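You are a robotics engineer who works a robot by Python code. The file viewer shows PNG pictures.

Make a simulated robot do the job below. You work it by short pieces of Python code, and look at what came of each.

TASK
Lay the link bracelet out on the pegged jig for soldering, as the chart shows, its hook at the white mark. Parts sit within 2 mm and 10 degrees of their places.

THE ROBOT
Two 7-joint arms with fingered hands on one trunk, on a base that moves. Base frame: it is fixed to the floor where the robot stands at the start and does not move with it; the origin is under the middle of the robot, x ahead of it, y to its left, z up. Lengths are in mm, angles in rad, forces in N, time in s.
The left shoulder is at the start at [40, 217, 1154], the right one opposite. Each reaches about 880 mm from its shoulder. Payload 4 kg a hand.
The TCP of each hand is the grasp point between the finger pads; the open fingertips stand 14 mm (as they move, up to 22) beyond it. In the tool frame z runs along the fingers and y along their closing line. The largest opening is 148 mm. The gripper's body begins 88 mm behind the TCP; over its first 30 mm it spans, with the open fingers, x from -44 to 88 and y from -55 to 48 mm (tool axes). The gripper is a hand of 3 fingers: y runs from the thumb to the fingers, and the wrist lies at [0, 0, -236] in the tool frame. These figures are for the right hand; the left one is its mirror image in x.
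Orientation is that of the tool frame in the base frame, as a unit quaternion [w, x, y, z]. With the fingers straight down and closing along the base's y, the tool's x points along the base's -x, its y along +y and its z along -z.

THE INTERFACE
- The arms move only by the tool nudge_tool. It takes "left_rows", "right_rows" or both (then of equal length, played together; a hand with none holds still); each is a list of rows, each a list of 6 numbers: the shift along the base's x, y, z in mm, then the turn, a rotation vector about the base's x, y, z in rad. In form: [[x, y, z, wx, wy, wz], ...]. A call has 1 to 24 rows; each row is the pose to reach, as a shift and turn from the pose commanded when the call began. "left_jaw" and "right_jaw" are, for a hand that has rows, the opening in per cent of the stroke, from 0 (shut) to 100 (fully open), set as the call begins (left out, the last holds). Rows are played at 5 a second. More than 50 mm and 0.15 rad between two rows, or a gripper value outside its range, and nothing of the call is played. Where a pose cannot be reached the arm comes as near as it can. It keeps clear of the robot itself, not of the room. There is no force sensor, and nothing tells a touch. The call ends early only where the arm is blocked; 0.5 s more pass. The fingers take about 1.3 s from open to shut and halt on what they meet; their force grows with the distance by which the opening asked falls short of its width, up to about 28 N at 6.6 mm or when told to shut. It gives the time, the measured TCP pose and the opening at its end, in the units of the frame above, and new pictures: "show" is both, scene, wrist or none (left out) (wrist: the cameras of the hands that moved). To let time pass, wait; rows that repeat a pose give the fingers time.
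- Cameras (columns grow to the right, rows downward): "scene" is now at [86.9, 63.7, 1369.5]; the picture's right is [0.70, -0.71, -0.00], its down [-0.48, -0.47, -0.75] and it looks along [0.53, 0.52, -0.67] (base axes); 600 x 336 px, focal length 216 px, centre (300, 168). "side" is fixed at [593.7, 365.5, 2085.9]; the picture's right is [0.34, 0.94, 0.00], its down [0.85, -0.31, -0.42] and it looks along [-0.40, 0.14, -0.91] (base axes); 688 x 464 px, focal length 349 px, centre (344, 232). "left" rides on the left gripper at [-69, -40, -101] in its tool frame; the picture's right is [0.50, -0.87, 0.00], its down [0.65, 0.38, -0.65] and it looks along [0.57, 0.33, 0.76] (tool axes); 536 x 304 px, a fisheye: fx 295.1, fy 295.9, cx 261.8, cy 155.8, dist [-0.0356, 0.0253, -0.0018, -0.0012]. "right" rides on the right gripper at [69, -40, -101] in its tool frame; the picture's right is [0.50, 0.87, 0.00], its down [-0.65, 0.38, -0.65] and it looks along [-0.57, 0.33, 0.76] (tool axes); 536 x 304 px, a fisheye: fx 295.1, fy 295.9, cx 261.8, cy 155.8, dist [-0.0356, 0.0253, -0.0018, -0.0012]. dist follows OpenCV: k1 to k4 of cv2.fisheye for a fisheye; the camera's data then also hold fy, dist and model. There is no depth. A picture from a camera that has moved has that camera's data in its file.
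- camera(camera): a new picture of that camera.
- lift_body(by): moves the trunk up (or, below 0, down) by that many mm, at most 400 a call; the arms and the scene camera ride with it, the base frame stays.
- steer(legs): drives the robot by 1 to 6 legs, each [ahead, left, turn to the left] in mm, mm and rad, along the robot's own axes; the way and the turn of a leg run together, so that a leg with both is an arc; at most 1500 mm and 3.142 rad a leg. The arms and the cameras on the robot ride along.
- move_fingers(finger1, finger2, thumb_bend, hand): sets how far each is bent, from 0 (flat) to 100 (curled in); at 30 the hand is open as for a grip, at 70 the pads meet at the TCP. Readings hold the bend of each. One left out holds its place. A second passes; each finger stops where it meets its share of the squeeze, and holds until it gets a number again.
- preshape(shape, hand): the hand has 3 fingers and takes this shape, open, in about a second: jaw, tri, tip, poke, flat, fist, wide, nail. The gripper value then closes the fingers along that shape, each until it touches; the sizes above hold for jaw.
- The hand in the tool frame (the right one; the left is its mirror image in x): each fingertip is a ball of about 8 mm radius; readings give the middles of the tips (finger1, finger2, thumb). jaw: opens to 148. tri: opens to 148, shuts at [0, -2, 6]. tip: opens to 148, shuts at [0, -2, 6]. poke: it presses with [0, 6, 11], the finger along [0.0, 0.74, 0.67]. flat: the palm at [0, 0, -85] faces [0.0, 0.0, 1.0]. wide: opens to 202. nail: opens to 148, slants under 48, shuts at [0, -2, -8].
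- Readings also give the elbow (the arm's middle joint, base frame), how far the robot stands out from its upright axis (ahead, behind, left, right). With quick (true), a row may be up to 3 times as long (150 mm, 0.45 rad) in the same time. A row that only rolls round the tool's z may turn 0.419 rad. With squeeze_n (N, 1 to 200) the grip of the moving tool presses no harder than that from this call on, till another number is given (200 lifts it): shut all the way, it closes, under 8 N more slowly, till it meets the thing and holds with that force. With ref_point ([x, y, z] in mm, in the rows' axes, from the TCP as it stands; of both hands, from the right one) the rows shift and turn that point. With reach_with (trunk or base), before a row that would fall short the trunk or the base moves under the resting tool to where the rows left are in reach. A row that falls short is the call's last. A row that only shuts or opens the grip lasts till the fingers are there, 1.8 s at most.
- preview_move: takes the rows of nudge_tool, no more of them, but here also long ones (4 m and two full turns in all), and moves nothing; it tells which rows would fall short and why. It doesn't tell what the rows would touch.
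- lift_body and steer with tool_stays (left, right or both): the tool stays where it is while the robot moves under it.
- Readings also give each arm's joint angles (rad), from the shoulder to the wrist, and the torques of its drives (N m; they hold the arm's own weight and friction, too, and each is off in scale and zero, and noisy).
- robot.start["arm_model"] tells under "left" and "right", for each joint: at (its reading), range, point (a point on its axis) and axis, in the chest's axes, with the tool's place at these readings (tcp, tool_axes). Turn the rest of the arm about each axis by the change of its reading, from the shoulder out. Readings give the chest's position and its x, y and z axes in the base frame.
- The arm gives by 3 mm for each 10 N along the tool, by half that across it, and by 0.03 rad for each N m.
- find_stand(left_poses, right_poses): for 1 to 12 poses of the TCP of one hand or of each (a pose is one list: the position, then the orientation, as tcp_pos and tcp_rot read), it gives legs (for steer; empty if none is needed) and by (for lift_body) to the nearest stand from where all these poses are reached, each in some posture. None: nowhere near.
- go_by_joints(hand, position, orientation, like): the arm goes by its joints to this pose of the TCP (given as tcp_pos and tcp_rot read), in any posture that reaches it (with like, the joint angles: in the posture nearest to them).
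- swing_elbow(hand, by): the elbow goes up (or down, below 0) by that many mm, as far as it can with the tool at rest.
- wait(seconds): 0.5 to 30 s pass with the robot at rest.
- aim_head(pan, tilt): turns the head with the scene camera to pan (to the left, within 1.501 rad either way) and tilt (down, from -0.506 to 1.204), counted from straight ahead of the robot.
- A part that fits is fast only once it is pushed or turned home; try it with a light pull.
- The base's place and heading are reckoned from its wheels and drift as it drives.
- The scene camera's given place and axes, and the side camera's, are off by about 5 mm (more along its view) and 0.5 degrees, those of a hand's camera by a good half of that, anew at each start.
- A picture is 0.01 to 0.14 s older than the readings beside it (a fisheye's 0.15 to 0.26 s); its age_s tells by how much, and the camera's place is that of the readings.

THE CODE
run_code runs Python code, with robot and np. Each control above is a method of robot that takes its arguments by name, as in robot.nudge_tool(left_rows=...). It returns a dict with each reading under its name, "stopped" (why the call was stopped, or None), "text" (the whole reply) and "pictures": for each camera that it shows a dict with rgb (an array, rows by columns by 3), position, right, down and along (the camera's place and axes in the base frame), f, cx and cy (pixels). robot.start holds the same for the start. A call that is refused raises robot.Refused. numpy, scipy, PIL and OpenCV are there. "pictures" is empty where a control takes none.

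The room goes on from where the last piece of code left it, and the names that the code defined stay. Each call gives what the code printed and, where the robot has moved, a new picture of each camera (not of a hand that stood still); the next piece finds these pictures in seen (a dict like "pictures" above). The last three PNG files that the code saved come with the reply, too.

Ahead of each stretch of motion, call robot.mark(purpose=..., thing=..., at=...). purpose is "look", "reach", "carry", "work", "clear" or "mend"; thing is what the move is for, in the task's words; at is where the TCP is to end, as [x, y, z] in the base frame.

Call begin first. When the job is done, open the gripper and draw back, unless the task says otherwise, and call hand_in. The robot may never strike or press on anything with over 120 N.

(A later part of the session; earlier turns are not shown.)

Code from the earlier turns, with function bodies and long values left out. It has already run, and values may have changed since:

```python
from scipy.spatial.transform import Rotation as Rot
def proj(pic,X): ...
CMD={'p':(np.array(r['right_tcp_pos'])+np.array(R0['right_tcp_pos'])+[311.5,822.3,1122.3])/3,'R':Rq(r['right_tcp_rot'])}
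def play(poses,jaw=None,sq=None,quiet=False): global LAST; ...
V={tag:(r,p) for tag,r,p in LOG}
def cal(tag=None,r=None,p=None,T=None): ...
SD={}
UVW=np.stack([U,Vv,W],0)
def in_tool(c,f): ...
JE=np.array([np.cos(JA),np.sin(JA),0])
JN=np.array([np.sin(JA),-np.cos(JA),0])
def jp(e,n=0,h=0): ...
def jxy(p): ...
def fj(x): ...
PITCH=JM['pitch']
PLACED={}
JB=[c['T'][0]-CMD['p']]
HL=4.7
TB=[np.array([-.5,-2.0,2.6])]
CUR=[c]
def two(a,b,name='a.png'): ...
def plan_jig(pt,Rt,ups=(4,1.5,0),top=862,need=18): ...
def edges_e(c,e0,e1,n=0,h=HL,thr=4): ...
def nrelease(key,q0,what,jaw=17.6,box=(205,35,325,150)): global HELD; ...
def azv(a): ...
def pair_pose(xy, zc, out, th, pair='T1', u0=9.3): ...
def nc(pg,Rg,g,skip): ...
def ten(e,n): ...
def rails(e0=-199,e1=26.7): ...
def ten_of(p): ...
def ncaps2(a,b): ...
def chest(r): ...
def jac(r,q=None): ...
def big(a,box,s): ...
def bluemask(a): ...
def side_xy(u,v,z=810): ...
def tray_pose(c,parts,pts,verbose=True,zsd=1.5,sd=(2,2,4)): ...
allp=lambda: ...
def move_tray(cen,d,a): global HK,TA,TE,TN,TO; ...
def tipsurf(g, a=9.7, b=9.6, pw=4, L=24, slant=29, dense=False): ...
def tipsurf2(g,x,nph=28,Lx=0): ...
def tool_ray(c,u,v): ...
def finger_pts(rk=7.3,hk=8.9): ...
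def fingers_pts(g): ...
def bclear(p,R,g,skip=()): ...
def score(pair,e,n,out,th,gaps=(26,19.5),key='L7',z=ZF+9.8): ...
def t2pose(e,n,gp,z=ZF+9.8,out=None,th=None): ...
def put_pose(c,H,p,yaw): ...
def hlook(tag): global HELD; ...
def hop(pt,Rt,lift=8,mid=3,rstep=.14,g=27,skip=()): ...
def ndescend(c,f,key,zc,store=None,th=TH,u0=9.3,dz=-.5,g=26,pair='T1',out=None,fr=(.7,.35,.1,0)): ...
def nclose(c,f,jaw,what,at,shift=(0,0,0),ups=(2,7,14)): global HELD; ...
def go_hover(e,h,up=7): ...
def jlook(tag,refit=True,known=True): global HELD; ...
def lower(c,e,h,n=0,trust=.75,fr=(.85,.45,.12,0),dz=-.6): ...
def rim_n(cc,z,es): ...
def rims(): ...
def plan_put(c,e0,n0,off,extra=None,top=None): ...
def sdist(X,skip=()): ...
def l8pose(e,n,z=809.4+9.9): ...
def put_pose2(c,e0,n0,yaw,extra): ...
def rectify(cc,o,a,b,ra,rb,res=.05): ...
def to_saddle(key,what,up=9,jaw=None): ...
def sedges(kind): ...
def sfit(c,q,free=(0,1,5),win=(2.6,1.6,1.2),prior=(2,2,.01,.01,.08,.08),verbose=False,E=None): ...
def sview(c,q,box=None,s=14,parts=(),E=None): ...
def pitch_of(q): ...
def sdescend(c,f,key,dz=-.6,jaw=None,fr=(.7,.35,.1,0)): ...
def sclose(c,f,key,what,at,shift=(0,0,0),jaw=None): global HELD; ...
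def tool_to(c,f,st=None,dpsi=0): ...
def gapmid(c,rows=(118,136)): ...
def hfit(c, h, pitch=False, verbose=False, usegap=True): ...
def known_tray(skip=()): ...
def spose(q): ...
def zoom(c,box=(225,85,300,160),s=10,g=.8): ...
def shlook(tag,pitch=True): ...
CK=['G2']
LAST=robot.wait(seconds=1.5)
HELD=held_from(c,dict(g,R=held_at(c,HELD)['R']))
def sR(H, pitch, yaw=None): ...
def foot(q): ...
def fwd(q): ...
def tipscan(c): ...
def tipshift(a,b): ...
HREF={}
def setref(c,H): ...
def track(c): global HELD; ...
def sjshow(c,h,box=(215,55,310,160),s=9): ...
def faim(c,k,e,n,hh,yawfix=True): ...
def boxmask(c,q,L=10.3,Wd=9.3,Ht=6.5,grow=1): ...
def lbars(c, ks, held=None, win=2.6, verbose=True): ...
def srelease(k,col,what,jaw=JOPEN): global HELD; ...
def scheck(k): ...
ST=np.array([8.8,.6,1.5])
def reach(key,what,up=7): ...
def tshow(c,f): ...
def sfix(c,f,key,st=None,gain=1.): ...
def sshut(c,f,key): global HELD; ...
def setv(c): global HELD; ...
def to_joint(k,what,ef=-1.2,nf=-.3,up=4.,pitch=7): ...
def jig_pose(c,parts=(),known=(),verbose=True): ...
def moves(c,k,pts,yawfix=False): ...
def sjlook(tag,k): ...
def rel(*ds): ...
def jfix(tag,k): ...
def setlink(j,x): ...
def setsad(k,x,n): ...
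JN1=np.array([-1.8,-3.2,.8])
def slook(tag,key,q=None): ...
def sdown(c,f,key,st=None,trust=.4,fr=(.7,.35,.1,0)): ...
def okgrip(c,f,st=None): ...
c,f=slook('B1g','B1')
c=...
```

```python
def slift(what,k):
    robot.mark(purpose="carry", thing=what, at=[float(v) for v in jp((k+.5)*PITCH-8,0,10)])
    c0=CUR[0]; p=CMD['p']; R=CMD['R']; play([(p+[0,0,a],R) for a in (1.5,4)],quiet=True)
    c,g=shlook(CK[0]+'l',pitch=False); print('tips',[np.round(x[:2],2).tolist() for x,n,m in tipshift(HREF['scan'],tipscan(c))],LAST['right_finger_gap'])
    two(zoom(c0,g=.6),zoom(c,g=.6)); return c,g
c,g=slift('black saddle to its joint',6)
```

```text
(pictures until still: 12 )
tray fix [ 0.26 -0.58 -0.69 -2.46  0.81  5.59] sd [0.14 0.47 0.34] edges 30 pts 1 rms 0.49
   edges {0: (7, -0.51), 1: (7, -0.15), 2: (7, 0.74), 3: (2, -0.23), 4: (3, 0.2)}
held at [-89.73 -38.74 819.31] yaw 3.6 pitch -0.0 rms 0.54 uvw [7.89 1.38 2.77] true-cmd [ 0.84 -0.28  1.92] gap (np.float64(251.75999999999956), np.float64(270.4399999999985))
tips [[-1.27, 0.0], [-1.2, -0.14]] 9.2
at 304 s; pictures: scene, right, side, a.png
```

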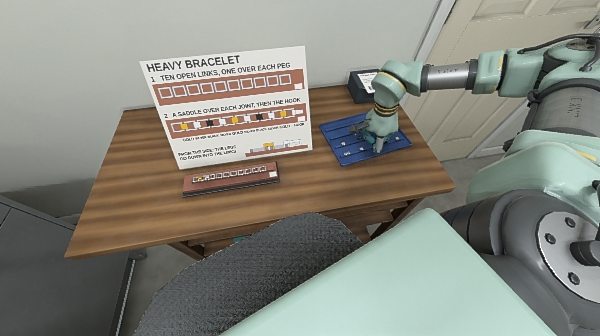

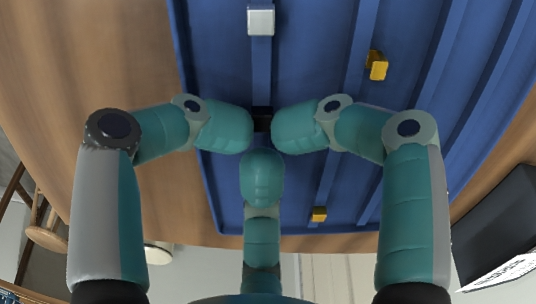

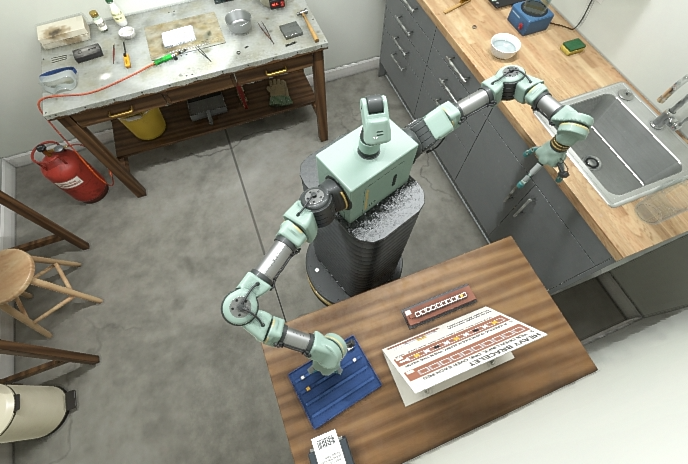

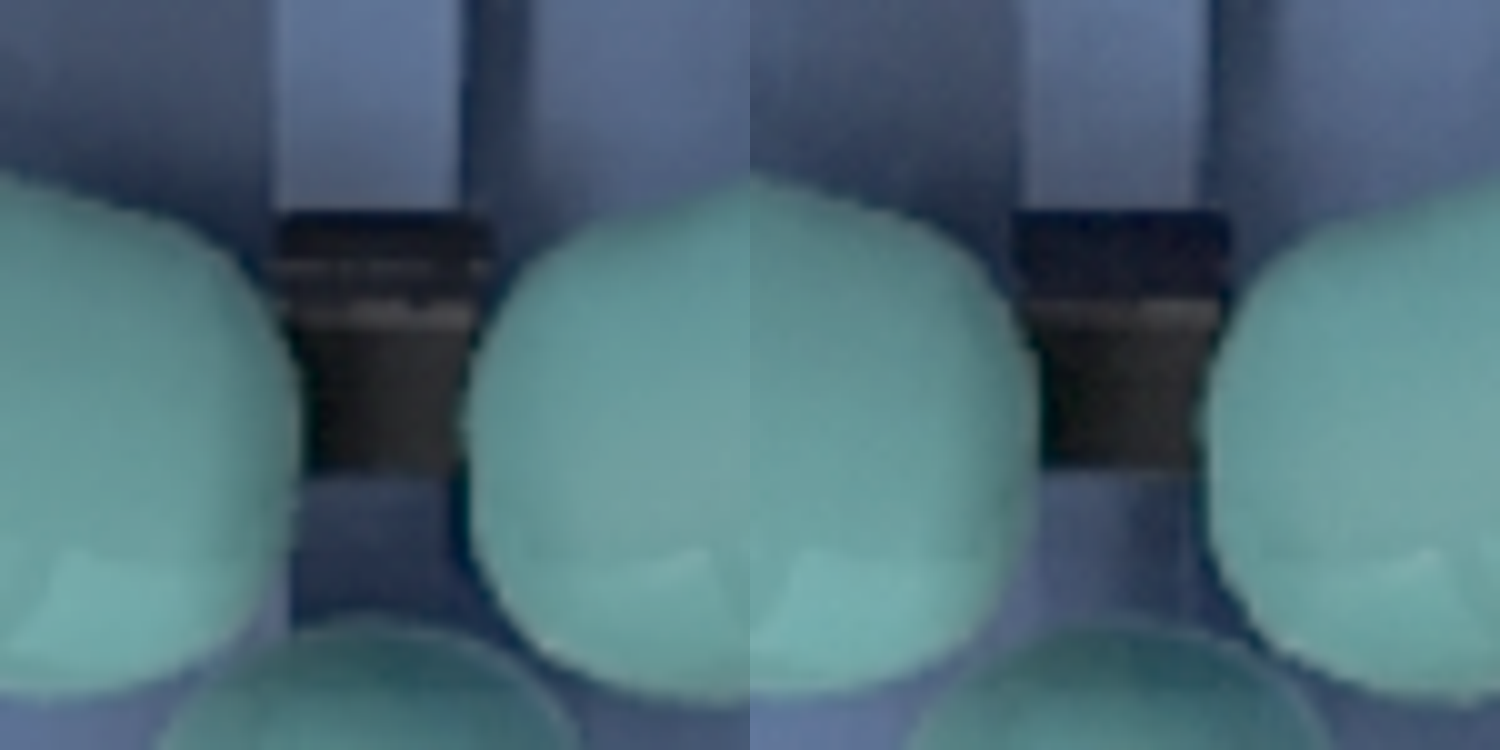

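```python
HELD=dict(HELD,p=UVW.T@np.array([7.85,1.,2.6])); setv(c)
def to_joint(k,what,ef=-1.2,nf=-.35,up=4.5,pitch=7,lifted=False):
    Rt=sR(HELD,pitch); hf=HELD['p']-6.5*HELD['R'][:,2]
    pt=jp((k+.5)*PITCH+ef,nf,HL+up)-Rt@hf
    if not lifted: robot.mark(purpose="carry", thing=what, at=[float(v) for v in pt-[0,0,up+3]])
    P0=CMD['p'].copy(); R0_=CMD['R'].copy(); ps=plan_jig(pt-JN1,Rt)
    if not lifted: ps=[(P0+[0,0,4],R0_)]+ps
    JB[0]=JN1.copy(); play(ps); SD.pop(CK[0],None)
    c,h=sjlook('hover',k); sjshow(c,h); return c,h
c,h=to_joint(6,'black saddle to its joint',lifted=True)
```

```text
uvw [7.85 0.89 2.6 ]
16 rows, chart clear 20 19 (470, 520, (0.3, 0.9))
t 307.6 tcp [432.2, 839.4, 839.6] err [ 0.48  0.9  -0.6 ] rot err(mrad) [-2.  1. -3.] gap 9.1 stopped None
   tips moved [ 0.12 -0.02] [0.36 0.17] twist 0.5
   links seen {5: -0.13, 6: -0.04, 7: 0.15, 8: -0.15} stored {5: 0.44, 6: -0.28, 7: 0.2, 8: -0.2} true-cmd [-0.53 -1.42 -0.9 ] read-cmd [ 0.48  0.9  -0.6 ]
foot e,n,h [0.49 1.09 2.79] yaw -0.4 pitch 6.8 roll -0.2 opening 9.1 t 307.6
at 308 s; pictures: scene, right, side, a.png
```

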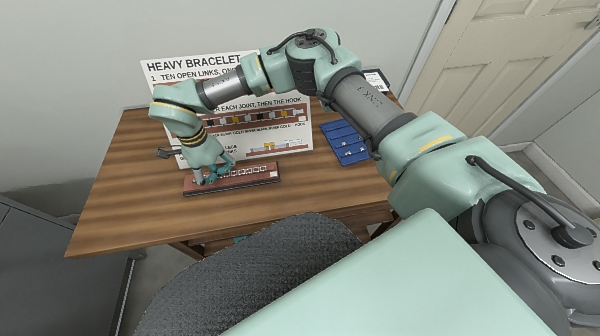

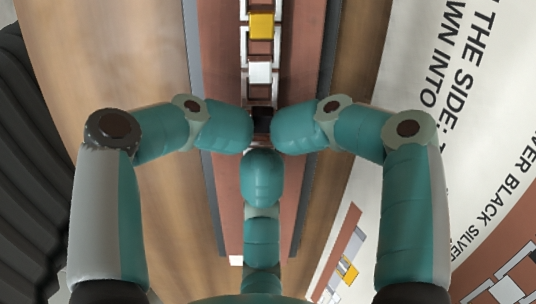

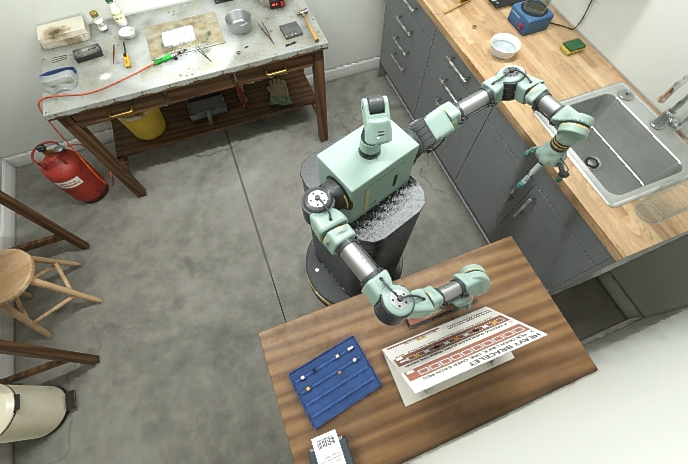

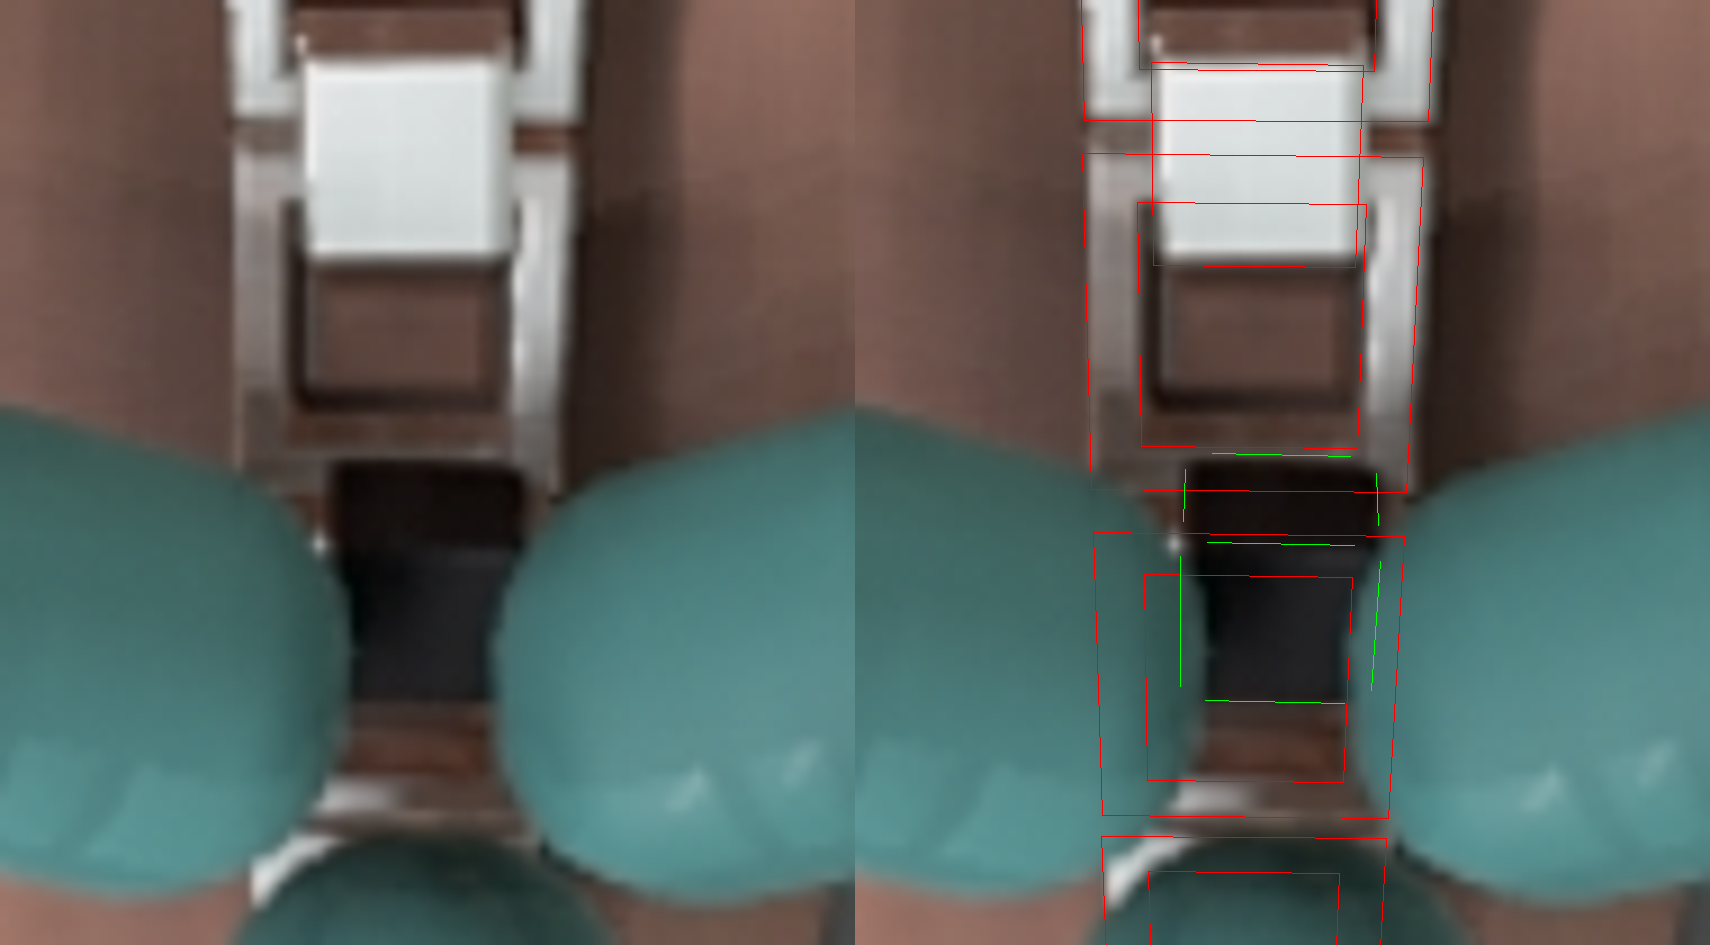

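```python
JD=np.array([-1.8,-3.4,1.0])
def down_to(c,k,e,n,hh,trust=.2,fr=(.65,.25,0),yawfix=False):
    p,R=faim(c,k,e,n,hh,yawfix); p=p+(1-trust)*(JB[0]-JD); d=p-CMD['p']; print('step e,n,h',np.round([d@JE,d@JN,d[2]],2))
    play([(p+[0,0,-d[2]*a],R) for a in fr],quiet=True)
down_to(c,6,-.9,-.35,1.2)
c,h=sjlook('near',6); sjshow(c,h)
```

```text
step e,n,h [ 0.17 -0.38 -3.11]
   tips moved [ 0.12 -0.06] [0.68 0.12] twist 0.5
   links seen {5: 0.75, 6: 0.18, 7: 0.2, 8: -0.2} stored {5: 0.44, 6: -0.28, 7: 0.2, 8: -0.2} true-cmd [-1.93 -3.96  1.26] read-cmd [-1.24 -2.76  1.71]
foot e,n,h [-1.82 -0.72  1.83] yaw -0.4 pitch 6.8 roll -0.2 opening 9.1 t 308.5
at 309 s; pictures: scene, side, a.png
```

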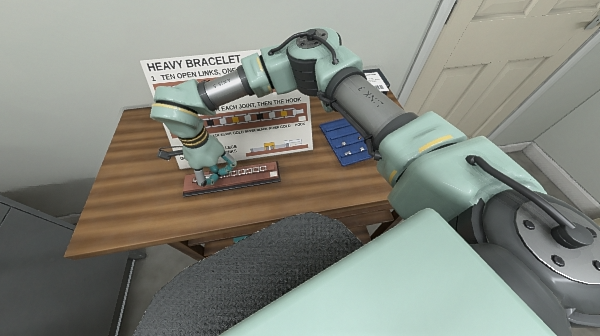

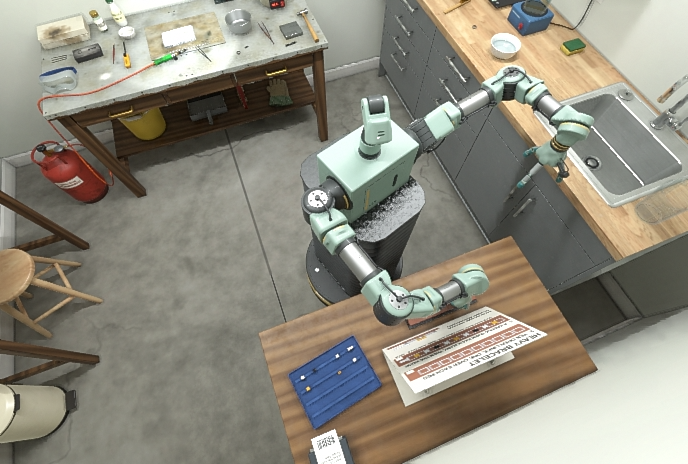

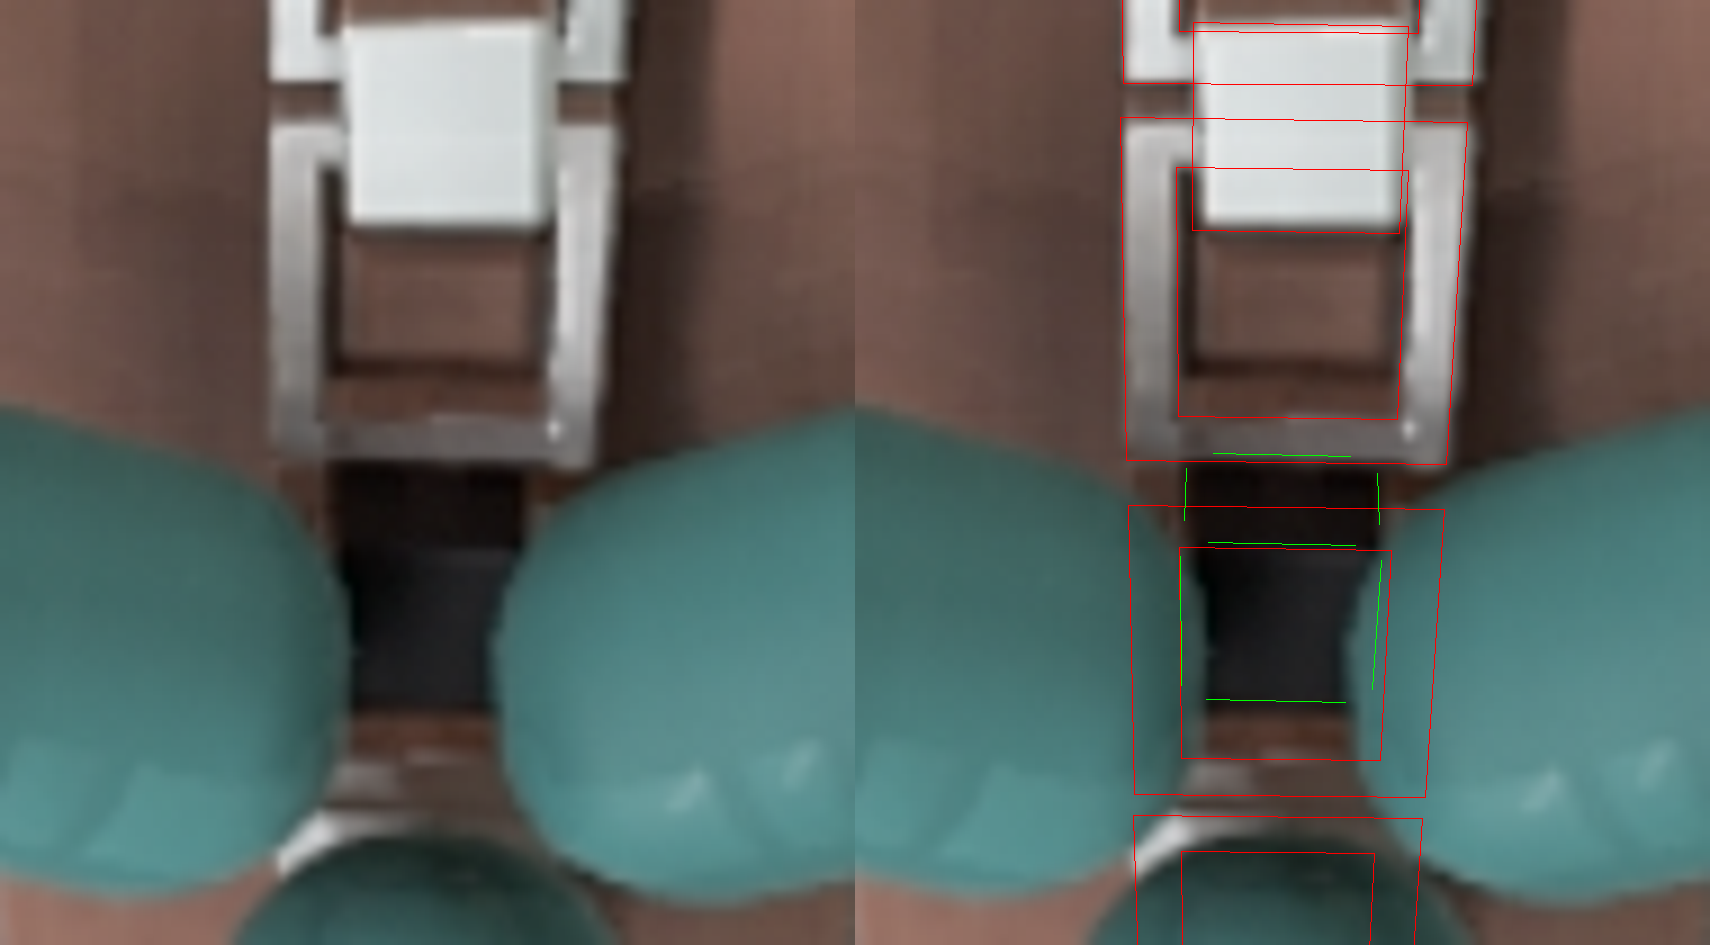

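```python
JD=np.array([-1.85,-3.8,1.1])
rel((1.0,.4,-.7),(1.1,.4,-1.7),(1.1,.4,-2.5))
c,h=sjlook('in',6); sjshow(c,h)
```

```text
tips moved [0.17 0.06] [0.32 0.39] twist 0.9
   links seen {6: 0.17, 7: 0.11, 8: -0.11} stored {6: -0.28, 7: 0.2, 8: -0.2} true-cmd [-2.16 -3.86  0.45] read-cmd [-0.51 -0.27  3.61]
foot e,n,h [-0.69 -0.55 -1.42] yaw -0.7 pitch 6.8 roll -0.5 opening 9.1 t 309.6
at 310 s; pictures: scene, side, a.png
```

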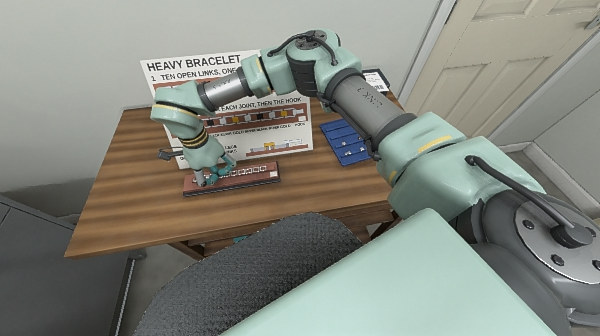

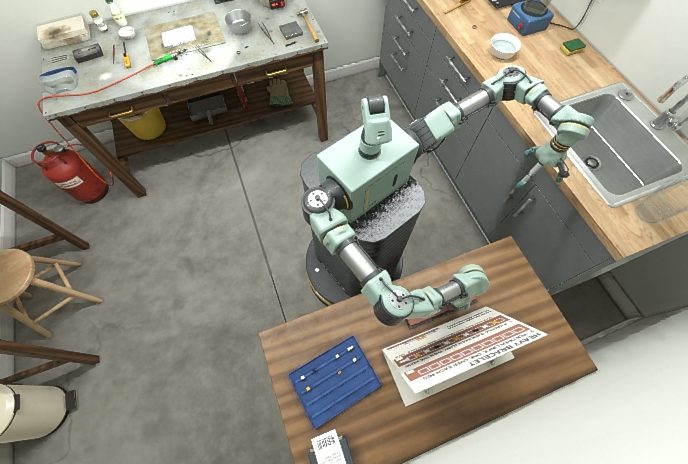

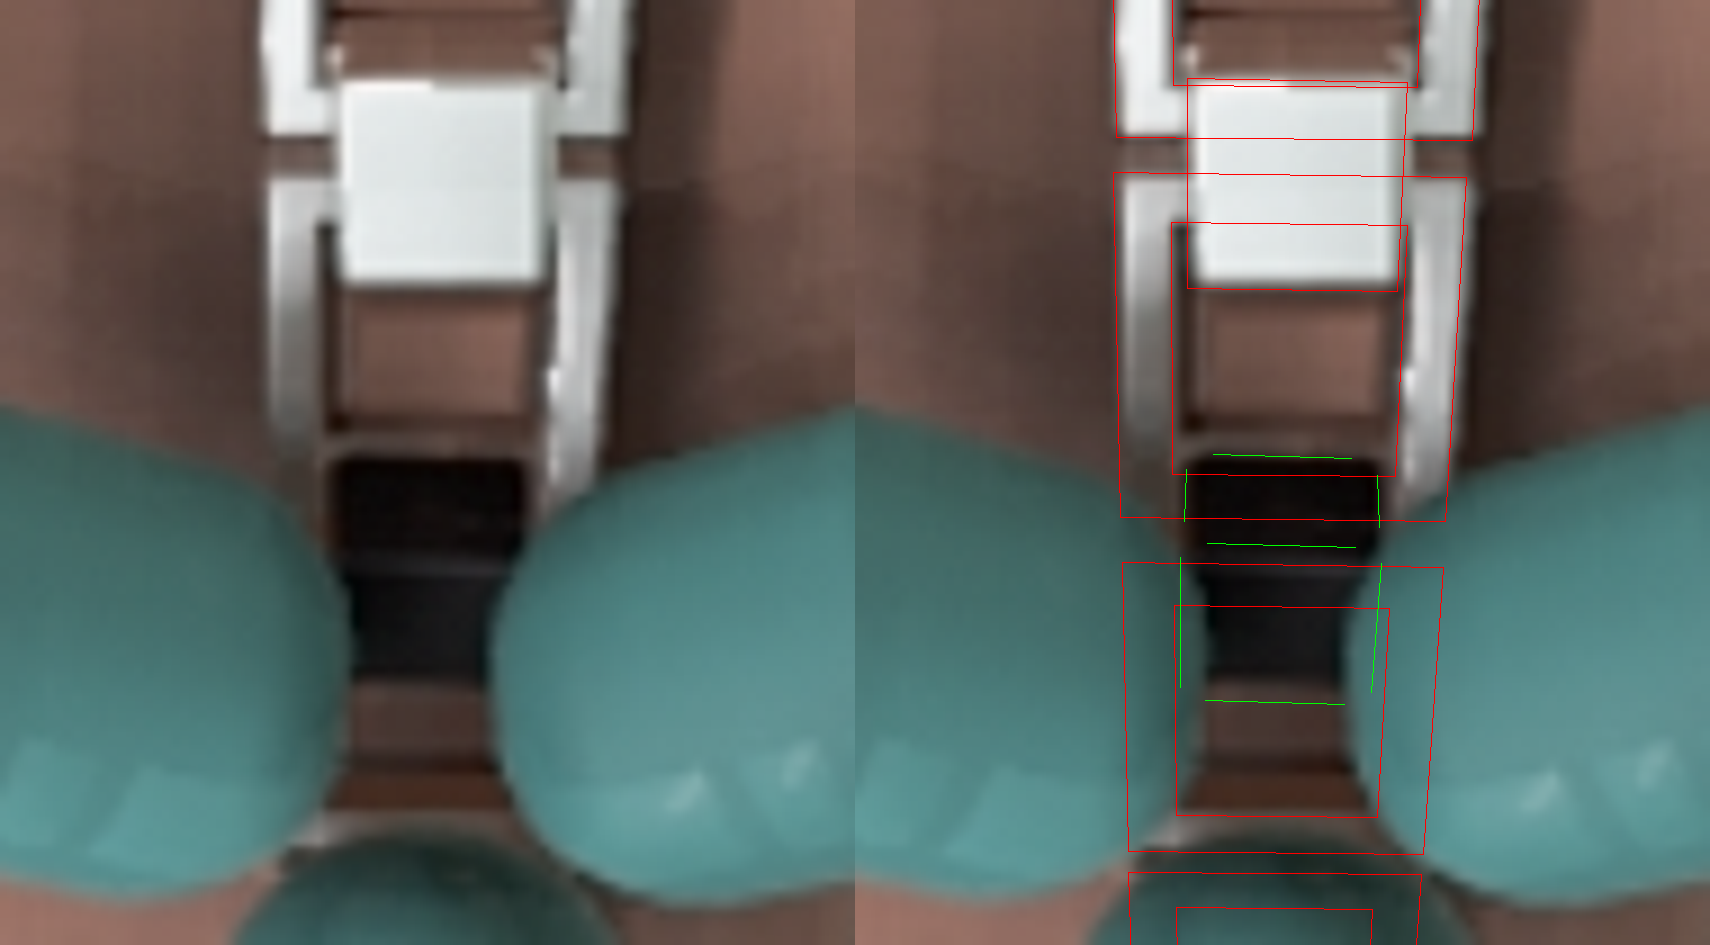

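```python
def rowprof(c,cols=(257,267),rows=(98,142)):
    return np.round(c['rgb'][rows[0]:rows[1],cols[0]:cols[1]].astype(float).mean((1,2))).astype(int)
cn=cal([t for t in V if t.endswith('near')][-1])
print(np.arange(98,142).tolist()); print(rowprof(cn).tolist()); print(rowprof(c).tolist())
def pivoted(h,dth,piv=(.65,0,-.7)):
    R_=fwd(h); R2=R_@Rot.from_rotvec([0,-np.radians(dth),0]).as_matrix(); return dict(h,p=h['p']+R_@piv-R2@piv,R=R2)
for piv in ((.65,0,-.7),(2,0,-1.2),(-1,0,-1.2)):
  for dth in (0,5,10,15):
    q=pivoted(h,dth,piv); P=q['p']+np.array([[5.1,0,-6.5],[5.1,0,0],[-5.1,0,0]])@q['R'].T
    T=q['p']+np.array([[3.85,0,-6.5],[-3.85,0,-6.5]])@q['R'].T
    print(piv,dth,'rows',np.round(proj(c,P)[:,1],1),'inner tips e,h',[np.round(jxy(t)-[6.5*PITCH,0,HL],2)[[0,2]].tolist() for t in T])
```

```text
[98, 99, 100, 101, 102, 103, 104, 105, 106, 107, 108, 109, 110, 111, 112, 113, 114, 115, 116, 117, 118, 119, 120, 121, 122, 123, 124, 125, 126, 127, 128, 129, 130, 131, 132, 133, 134, 135, 136, 137, 138, 139, 140, 141]
[43, 44, 49, 63, 67, 69, 69, 62, 23, 9, 7, 8, 9, 9, 9, 9, 9, 11, 15, 15, 13, 13, 13, 14, 15, 16, 16, 17, 18, 18, 19, 19, 20, 20, 18, 18, 29, 40, 40, 39, 50, 57, 51, 50]
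[66, 61, 51, 38, 38, 49, 50, 34, 5, 3, 4, 5, 5, 6, 7, 7, 7, 7, 12, 19, 20, 10, 10, 11, 11, 11, 11, 12, 12, 12, 12, 11, 21, 35, 42, 40, 39, 39, 39, 40, 32, 23, 22, 31]
(0.65, 0, -0.7) 0 rows [105.2 115.1 132.6] inner tips e,h [[3.13, -0.96], [-4.51, -1.88]]
(0.65, 0, -0.7) 5 rows [105.  115.9 131.8] inner tips e,h [[3.59, -0.61], [-3.95, -2.18]]
(0.65, 0, -0.7) 10 rows [104.8 116.7 131. ] inner tips e,h [[4.01, -0.21], [-3.36, -2.44]]
(0.65, 0, -0.7) 15 rows [104.8 117.5 130.2] inner tips e,h [[4.4, 0.22], [-2.75, -2.64]]
(2, 0, -1.2) 0 rows [105.2 115.1 132.6] inner tips e,h [[3.13, -0.96], [-4.51, -1.88]]
(2, 0, -1.2) 5 rows [104.9 115.8 131.7] inner tips e,h [[3.56, -0.73], [-3.97, -2.31]]
(2, 0, -1.2) 10 rows [104.6 116.4 130.8] inner tips e,h [[3.97, -0.46], [-3.4, -2.69]]
(2, 0, -1.2) 15 rows [104.4 117.1 129.7] inner tips e,h [[4.36, -0.15], [-2.79, -3.02]]
(-1, 0, -1.2) 0 rows [105.2 115.1 132.6] inner tips e,h [[3.13, -0.96], [-4.51, -1.88]]
(-1, 0, -1.2) 5 rows [105.3 116.2 132.2] inner tips e,h [[3.52, -0.47], [-4.01, -2.05]]
(-1, 0, -1.2) 10 rows [105.4 117.3 131.7] inner tips e,h [[3.87, 0.05], [-3.5, -2.17]]
(-1, 0, -1.2) 15 rows [105.7 118.5 131.1] inner tips e,h [[4.16, 0.6], [-2.99, -2.26]]
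at 310 s; pictures: none, as the robot has not moved
```

```python
rel((.55,.05,0),(.65,.05,-.7),(.7,.05,-1.5))
c,h=sjlook('seat',6); sjshow(c,h); print(rowprof(c).tolist())
```

```text
tips moved [0.2  0.09] [0.04 0.43] twist 0.9
   links seen {6: 0.17, 7: 0.2} stored {6: -0.28, 7: 0.2} true-cmd [-1.08 -3.88  1.05] read-cmd [ 1.06 -1.87  1.91]
foot e,n,h [-0.04  0.55 -2.31] yaw -0.7 pitch 6.8 roll -0.4 opening 9.1 t 310.6
[66, 66, 66, 61, 36, 32, 34, 30, 7, 3, 3, 4, 4, 5, 6, 6, 7, 7, 10, 16, 20, 12, 12, 13, 13, 14, 14, 15, 16, 16, 16, 17, 16, 20, 37, 40, 40, 39, 38, 38, 38, 35, 25, 16]
at 311 s; pictures: scene, side, a.png
```

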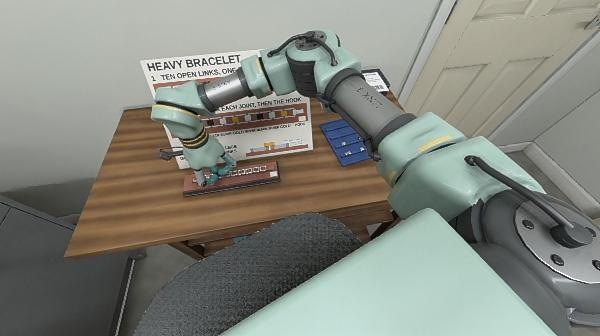

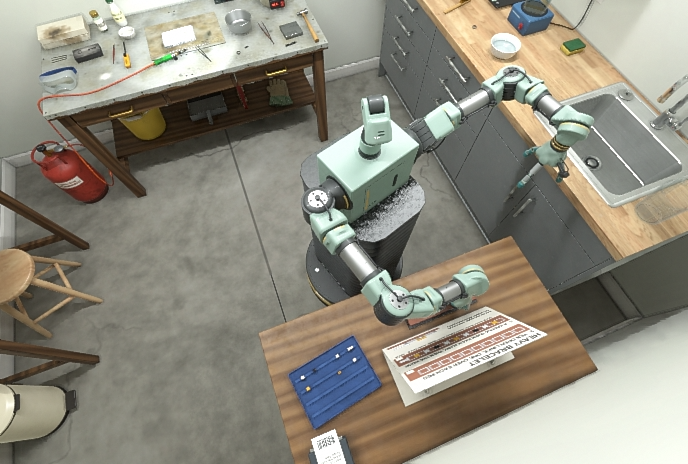

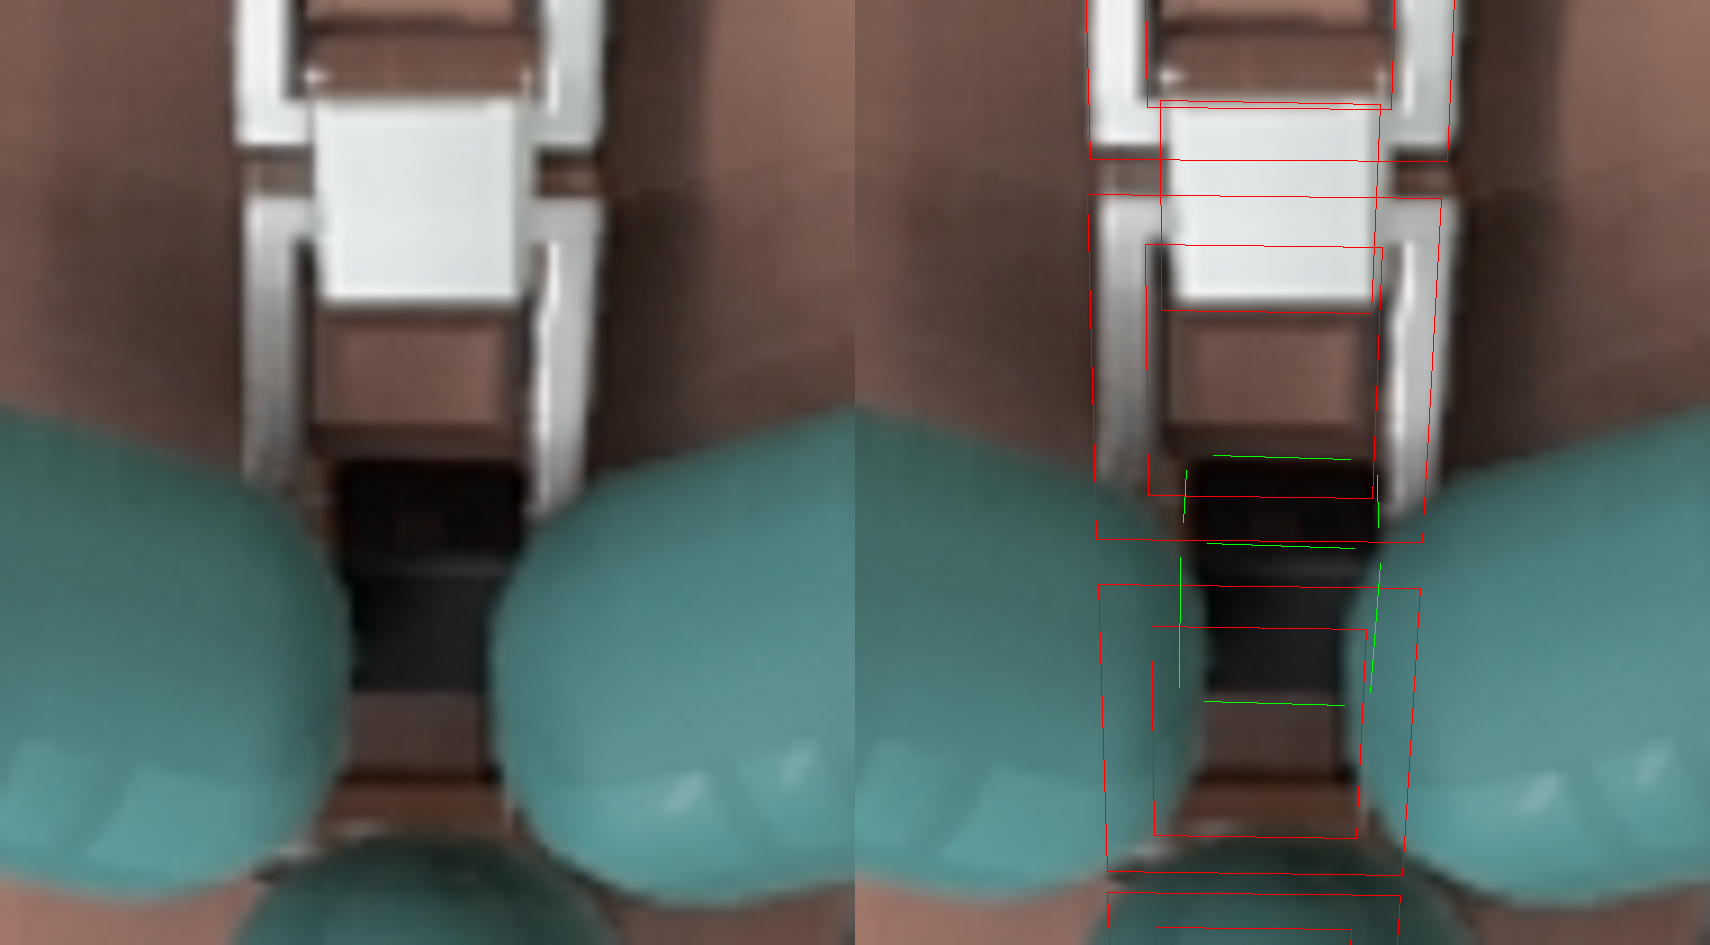

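```python
rel((0,-.15,-.6),(0,-.3,-1.1))
c,h=sjlook('seat',6); sjshow(c,h); print(rowprof(c).tolist())
```

```text
tips moved [0.24 0.15] [0.62 0.47] twist 0.8
   links seen {6: 0.09, 7: -0.01, 8: 0.01} stored {6: -0.28, 7: 0.2, 8: -0.2} true-cmd [-1.64 -4.28  0.71] read-cmd [-0.64 -0.96  2.81]
foot e,n,h [-0.44 -0.24 -3.74] yaw -0.6 pitch 6.8 roll -0.4 opening 9.2 t 311.2
[77, 76, 76, 80, 78, 52, 32, 26, 22, 8, 2, 4, 4, 5, 5, 6, 8, 16, 21, 22, 21, 21, 21, 22, 22, 23, 24, 25, 26, 27, 28, 29, 29, 29, 29, 34, 40, 44, 42, 41, 41, 41, 42, 40]
at 311 s; pictures: scene, side, a.png
```

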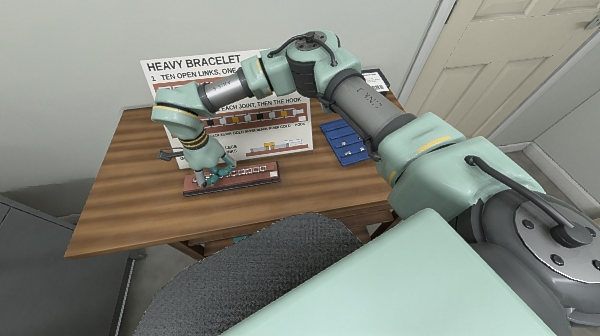

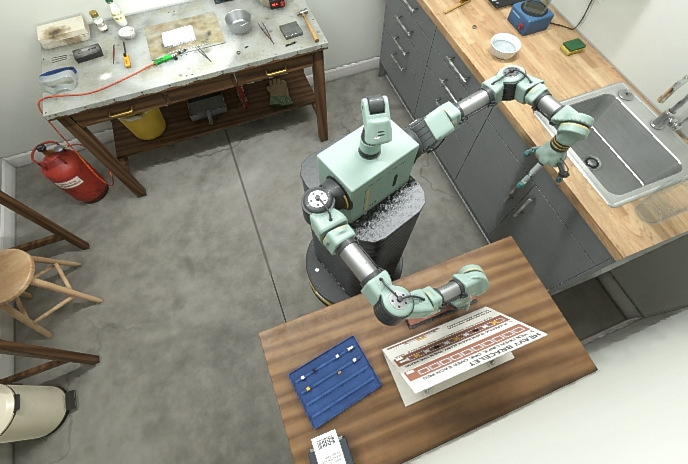

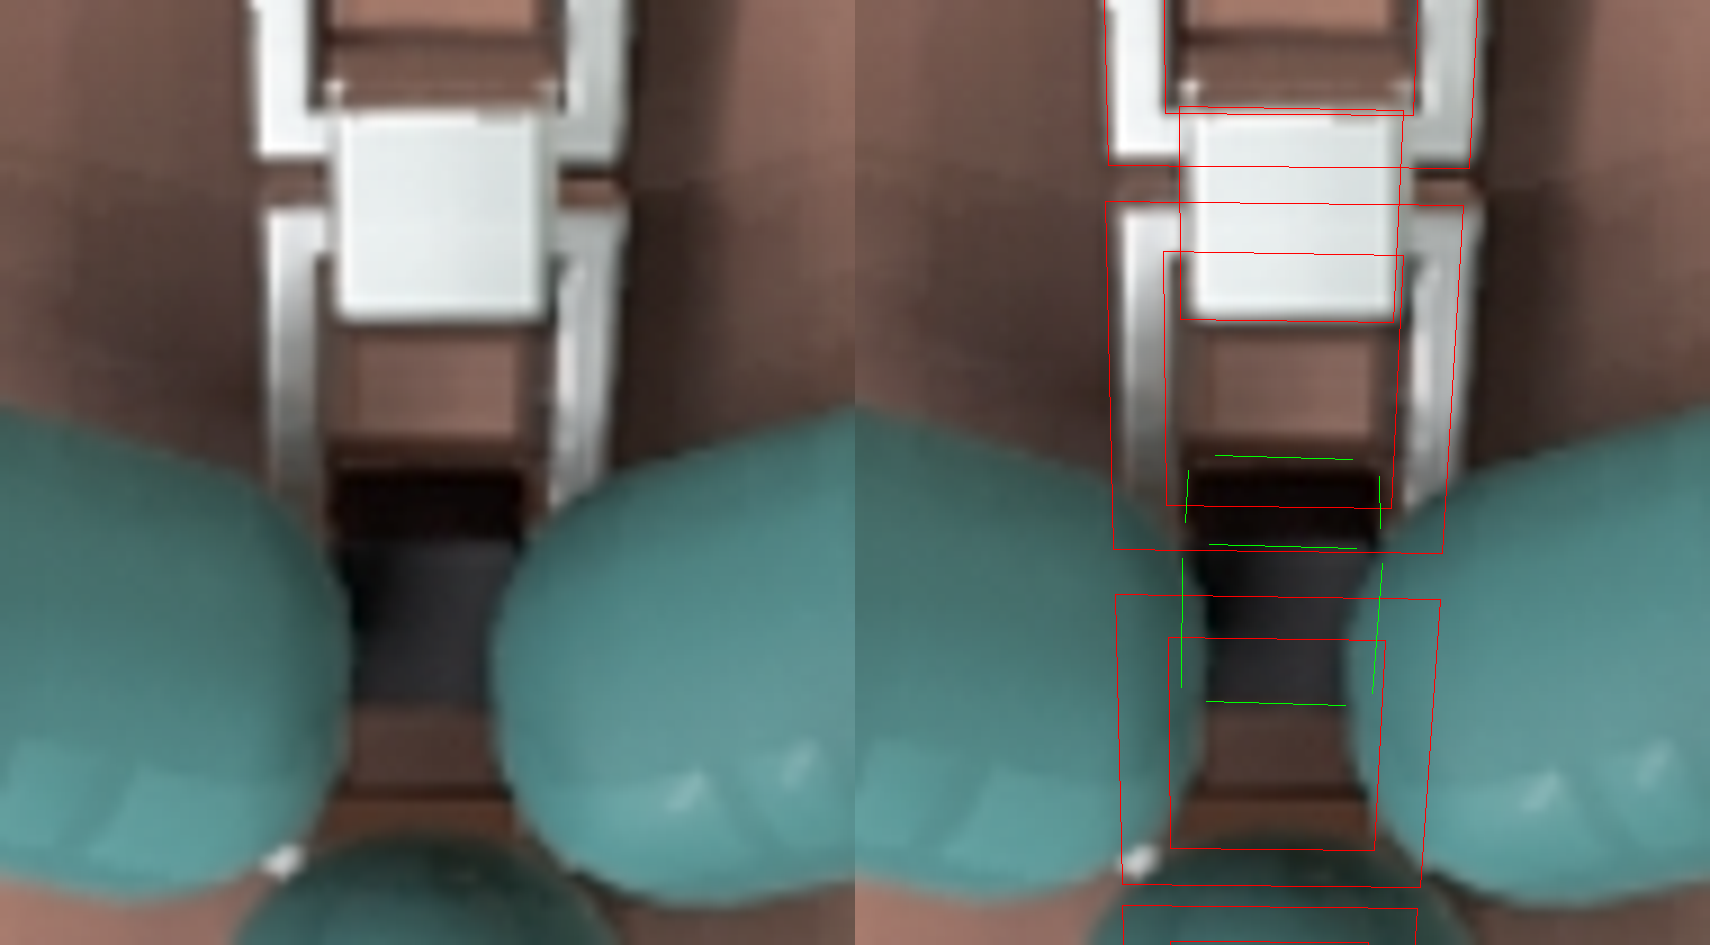

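```python
c,g=srelease(6,'black','black saddle on its joint')
```

```text
links seen {5: 0.48, 6: 0.34, 7: -0.28, 8: -0.24} stored {5: 0.44, 6: -0.28, 7: 0.2, 8: -0.2}
   edges {0: (7, 0.16), 1: (4, 0.63), 2: (4, -0.86), 3: (3, -0.3), 4: (7, 0.08)}
saddle 6 at [-0.44 -1.04  8.  ] yaw -2.8 rms 0.53
at 312 s; pictures: scene, right, side, a.png
```

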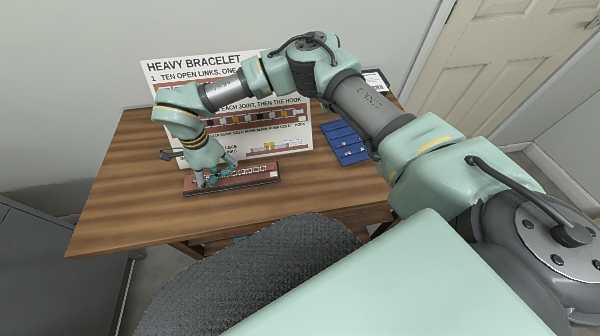

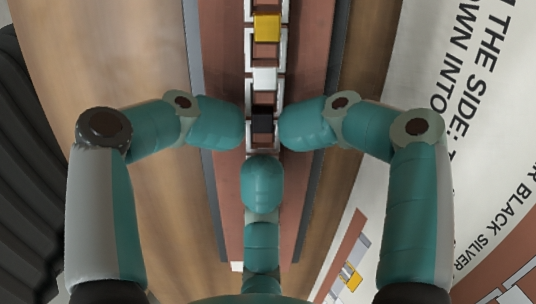

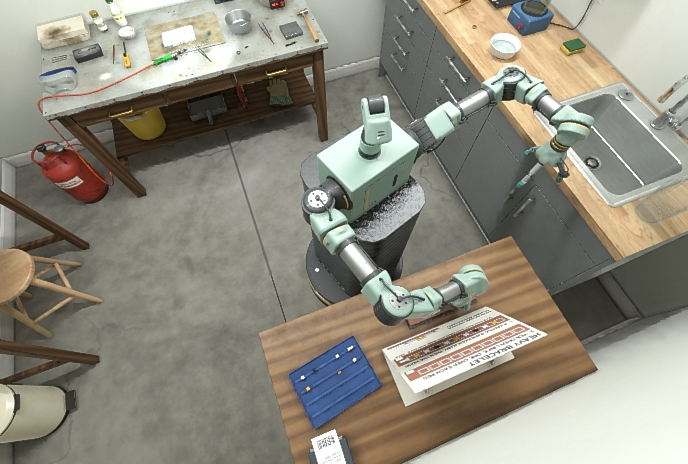

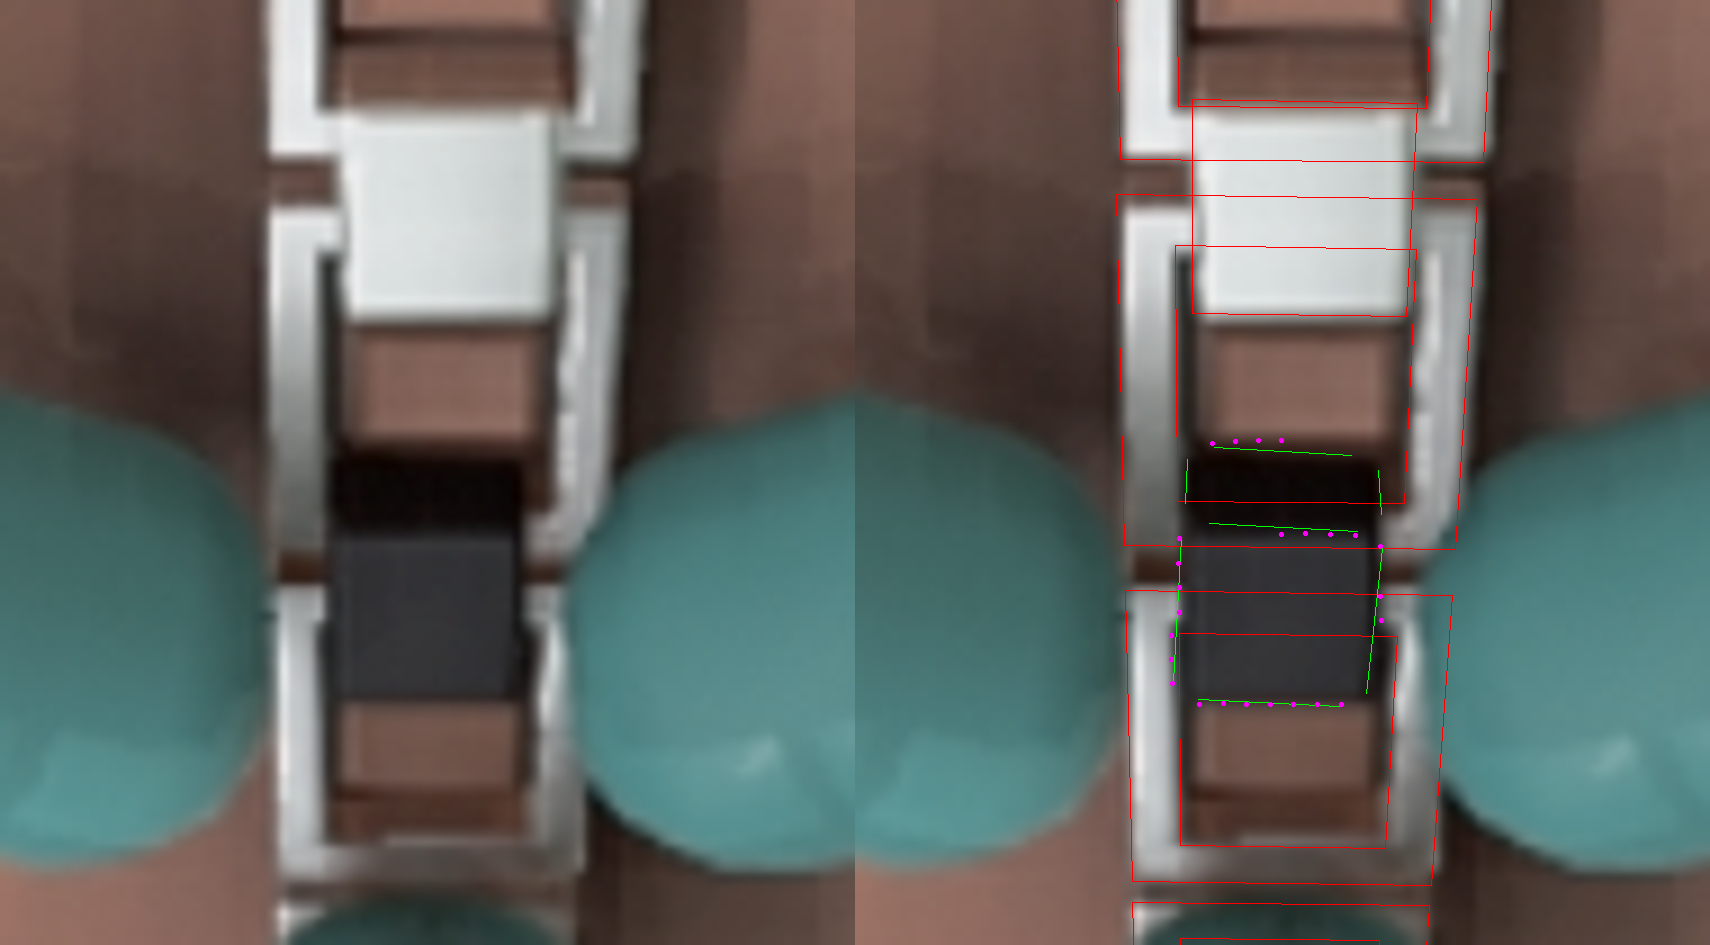

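```python
def setlink(j,x,n=None):
    q=PLACED[f'L{j}']; e=jxy(q['p']); PLACED[f'L{j}']=dict(q,p=jp(j*PITCH+x,e[1] if n is None else n,e[2]))
setlink(7,-.28,-.05); setlink(6,.2,-.3); setsad(7,-.2,-.15); setsad(6,-.35,-.75)
def okgrip(c,f,st=None):
    st=ST if st is None else st; a,b=in_tool(c,f); d=a-st
    return -2<d[0]<1.6 and abs(d[1])<1.4 and -.85<d[2]<1.
SD_OFF=np.array([.3,-.75,2.95])
def sdown(c,f,key,st=None,trust=.25,fr=(.7,.35,.1,0)):
    pg,Rg=tool_to(c,f,st); off=SD_OFF+trust*(TB[0]-SD_OFF)*[1,1,0]; p=pg-off; d=p-CMD['p']; print('step',d); R=CMD['R']
    play([(p+[0,0,-d[2]*a],R) for a in fr],quiet=True); TB[0]=off
    return slook(key+'g',key)
def fetch(key,what):
    c,f=reach(key,what)
    if f['rms']>.9 or len(f['O'])<25: tshow(c,f); return c,f
    c,f=sdown(c,f,key)
    if not okgrip(c,f) and in_tool(c,f)[0][2]>ST[2]: c,f=sfix(c,f,key,gain=np.array([.8,.8,1.]))
    if okgrip(c,f): c,f=sshut(c,f,key); setv(c)
    else: tshow(c,f)
    return c,f
c,f=fetch('S1','silver saddle')
```

```text
15 rows, chart clear 23 19 (455, 505, (0.1, 0.9))
t 316.1 tcp [505.8, 434.1, 824.1] err [-0.17 -3.02  1.79] rot err(mrad) [-5.  1. -7.] gap 16.2 stopped None
(pictures until still: 5 )
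saddle [  0.     0.02 816.  ] de -0.24 yaw 0.7 in tool [11.6   0.53  8.06] rms 0.36 41 true-cmd [ 0.54 -2.37  3.33] read-cmd [-0.17 -3.02  1.79]
step [-0.24  0.57 -6.52]
saddle [ -0.     0.02 816.  ] de -0.09 yaw -1.0 in tool [9.57 0.87 3.01] rms 0.41 37 true-cmd [ 0.2  -1.75  4.55] read-cmd [ 0.78 -1.79  2.2 ]
fix [ 0.13  0.47 -1.6 ]
(pictures until still: 4 )
saddle [ -0.     0.03 816.  ] de -0.4 yaw -0.2 in tool [9.05 0.98 1.77] rms 0.51 36 true-cmd [-0.09 -1.9   4.86] read-cmd [-0.65 -2.07  2.81]
t 318.8 tcp [505.7, 436.5, 816.8] err [-0.15 -1.67  2.61] rot err(mrad) [-5.  1. -7.] gap 9.5 stopped None
tray fix [-0.12 -0.33 -0.77 -0.62 -0.17  5.87] sd [0.21 1.   0.23] edges 18 pts 1 rms 0.33
   edges {0: (6, 0.07), 1: (7, -0.28), 2: (5, 0.42), 3: (2, -1.0), 4: (3, 0.44)}
before [9.05 0.98 1.77] held uvw [8.36 0.26 1.1 ] yaw -7.7 rms 0.54 gap [250.3 270.3] 9.5 vs first grip [[0.07, -0.39], [0.35, 1.79]]
uvw [8.36 0.55 1.1 ]
at 319 s; pictures: scene, right, side, a.png
```

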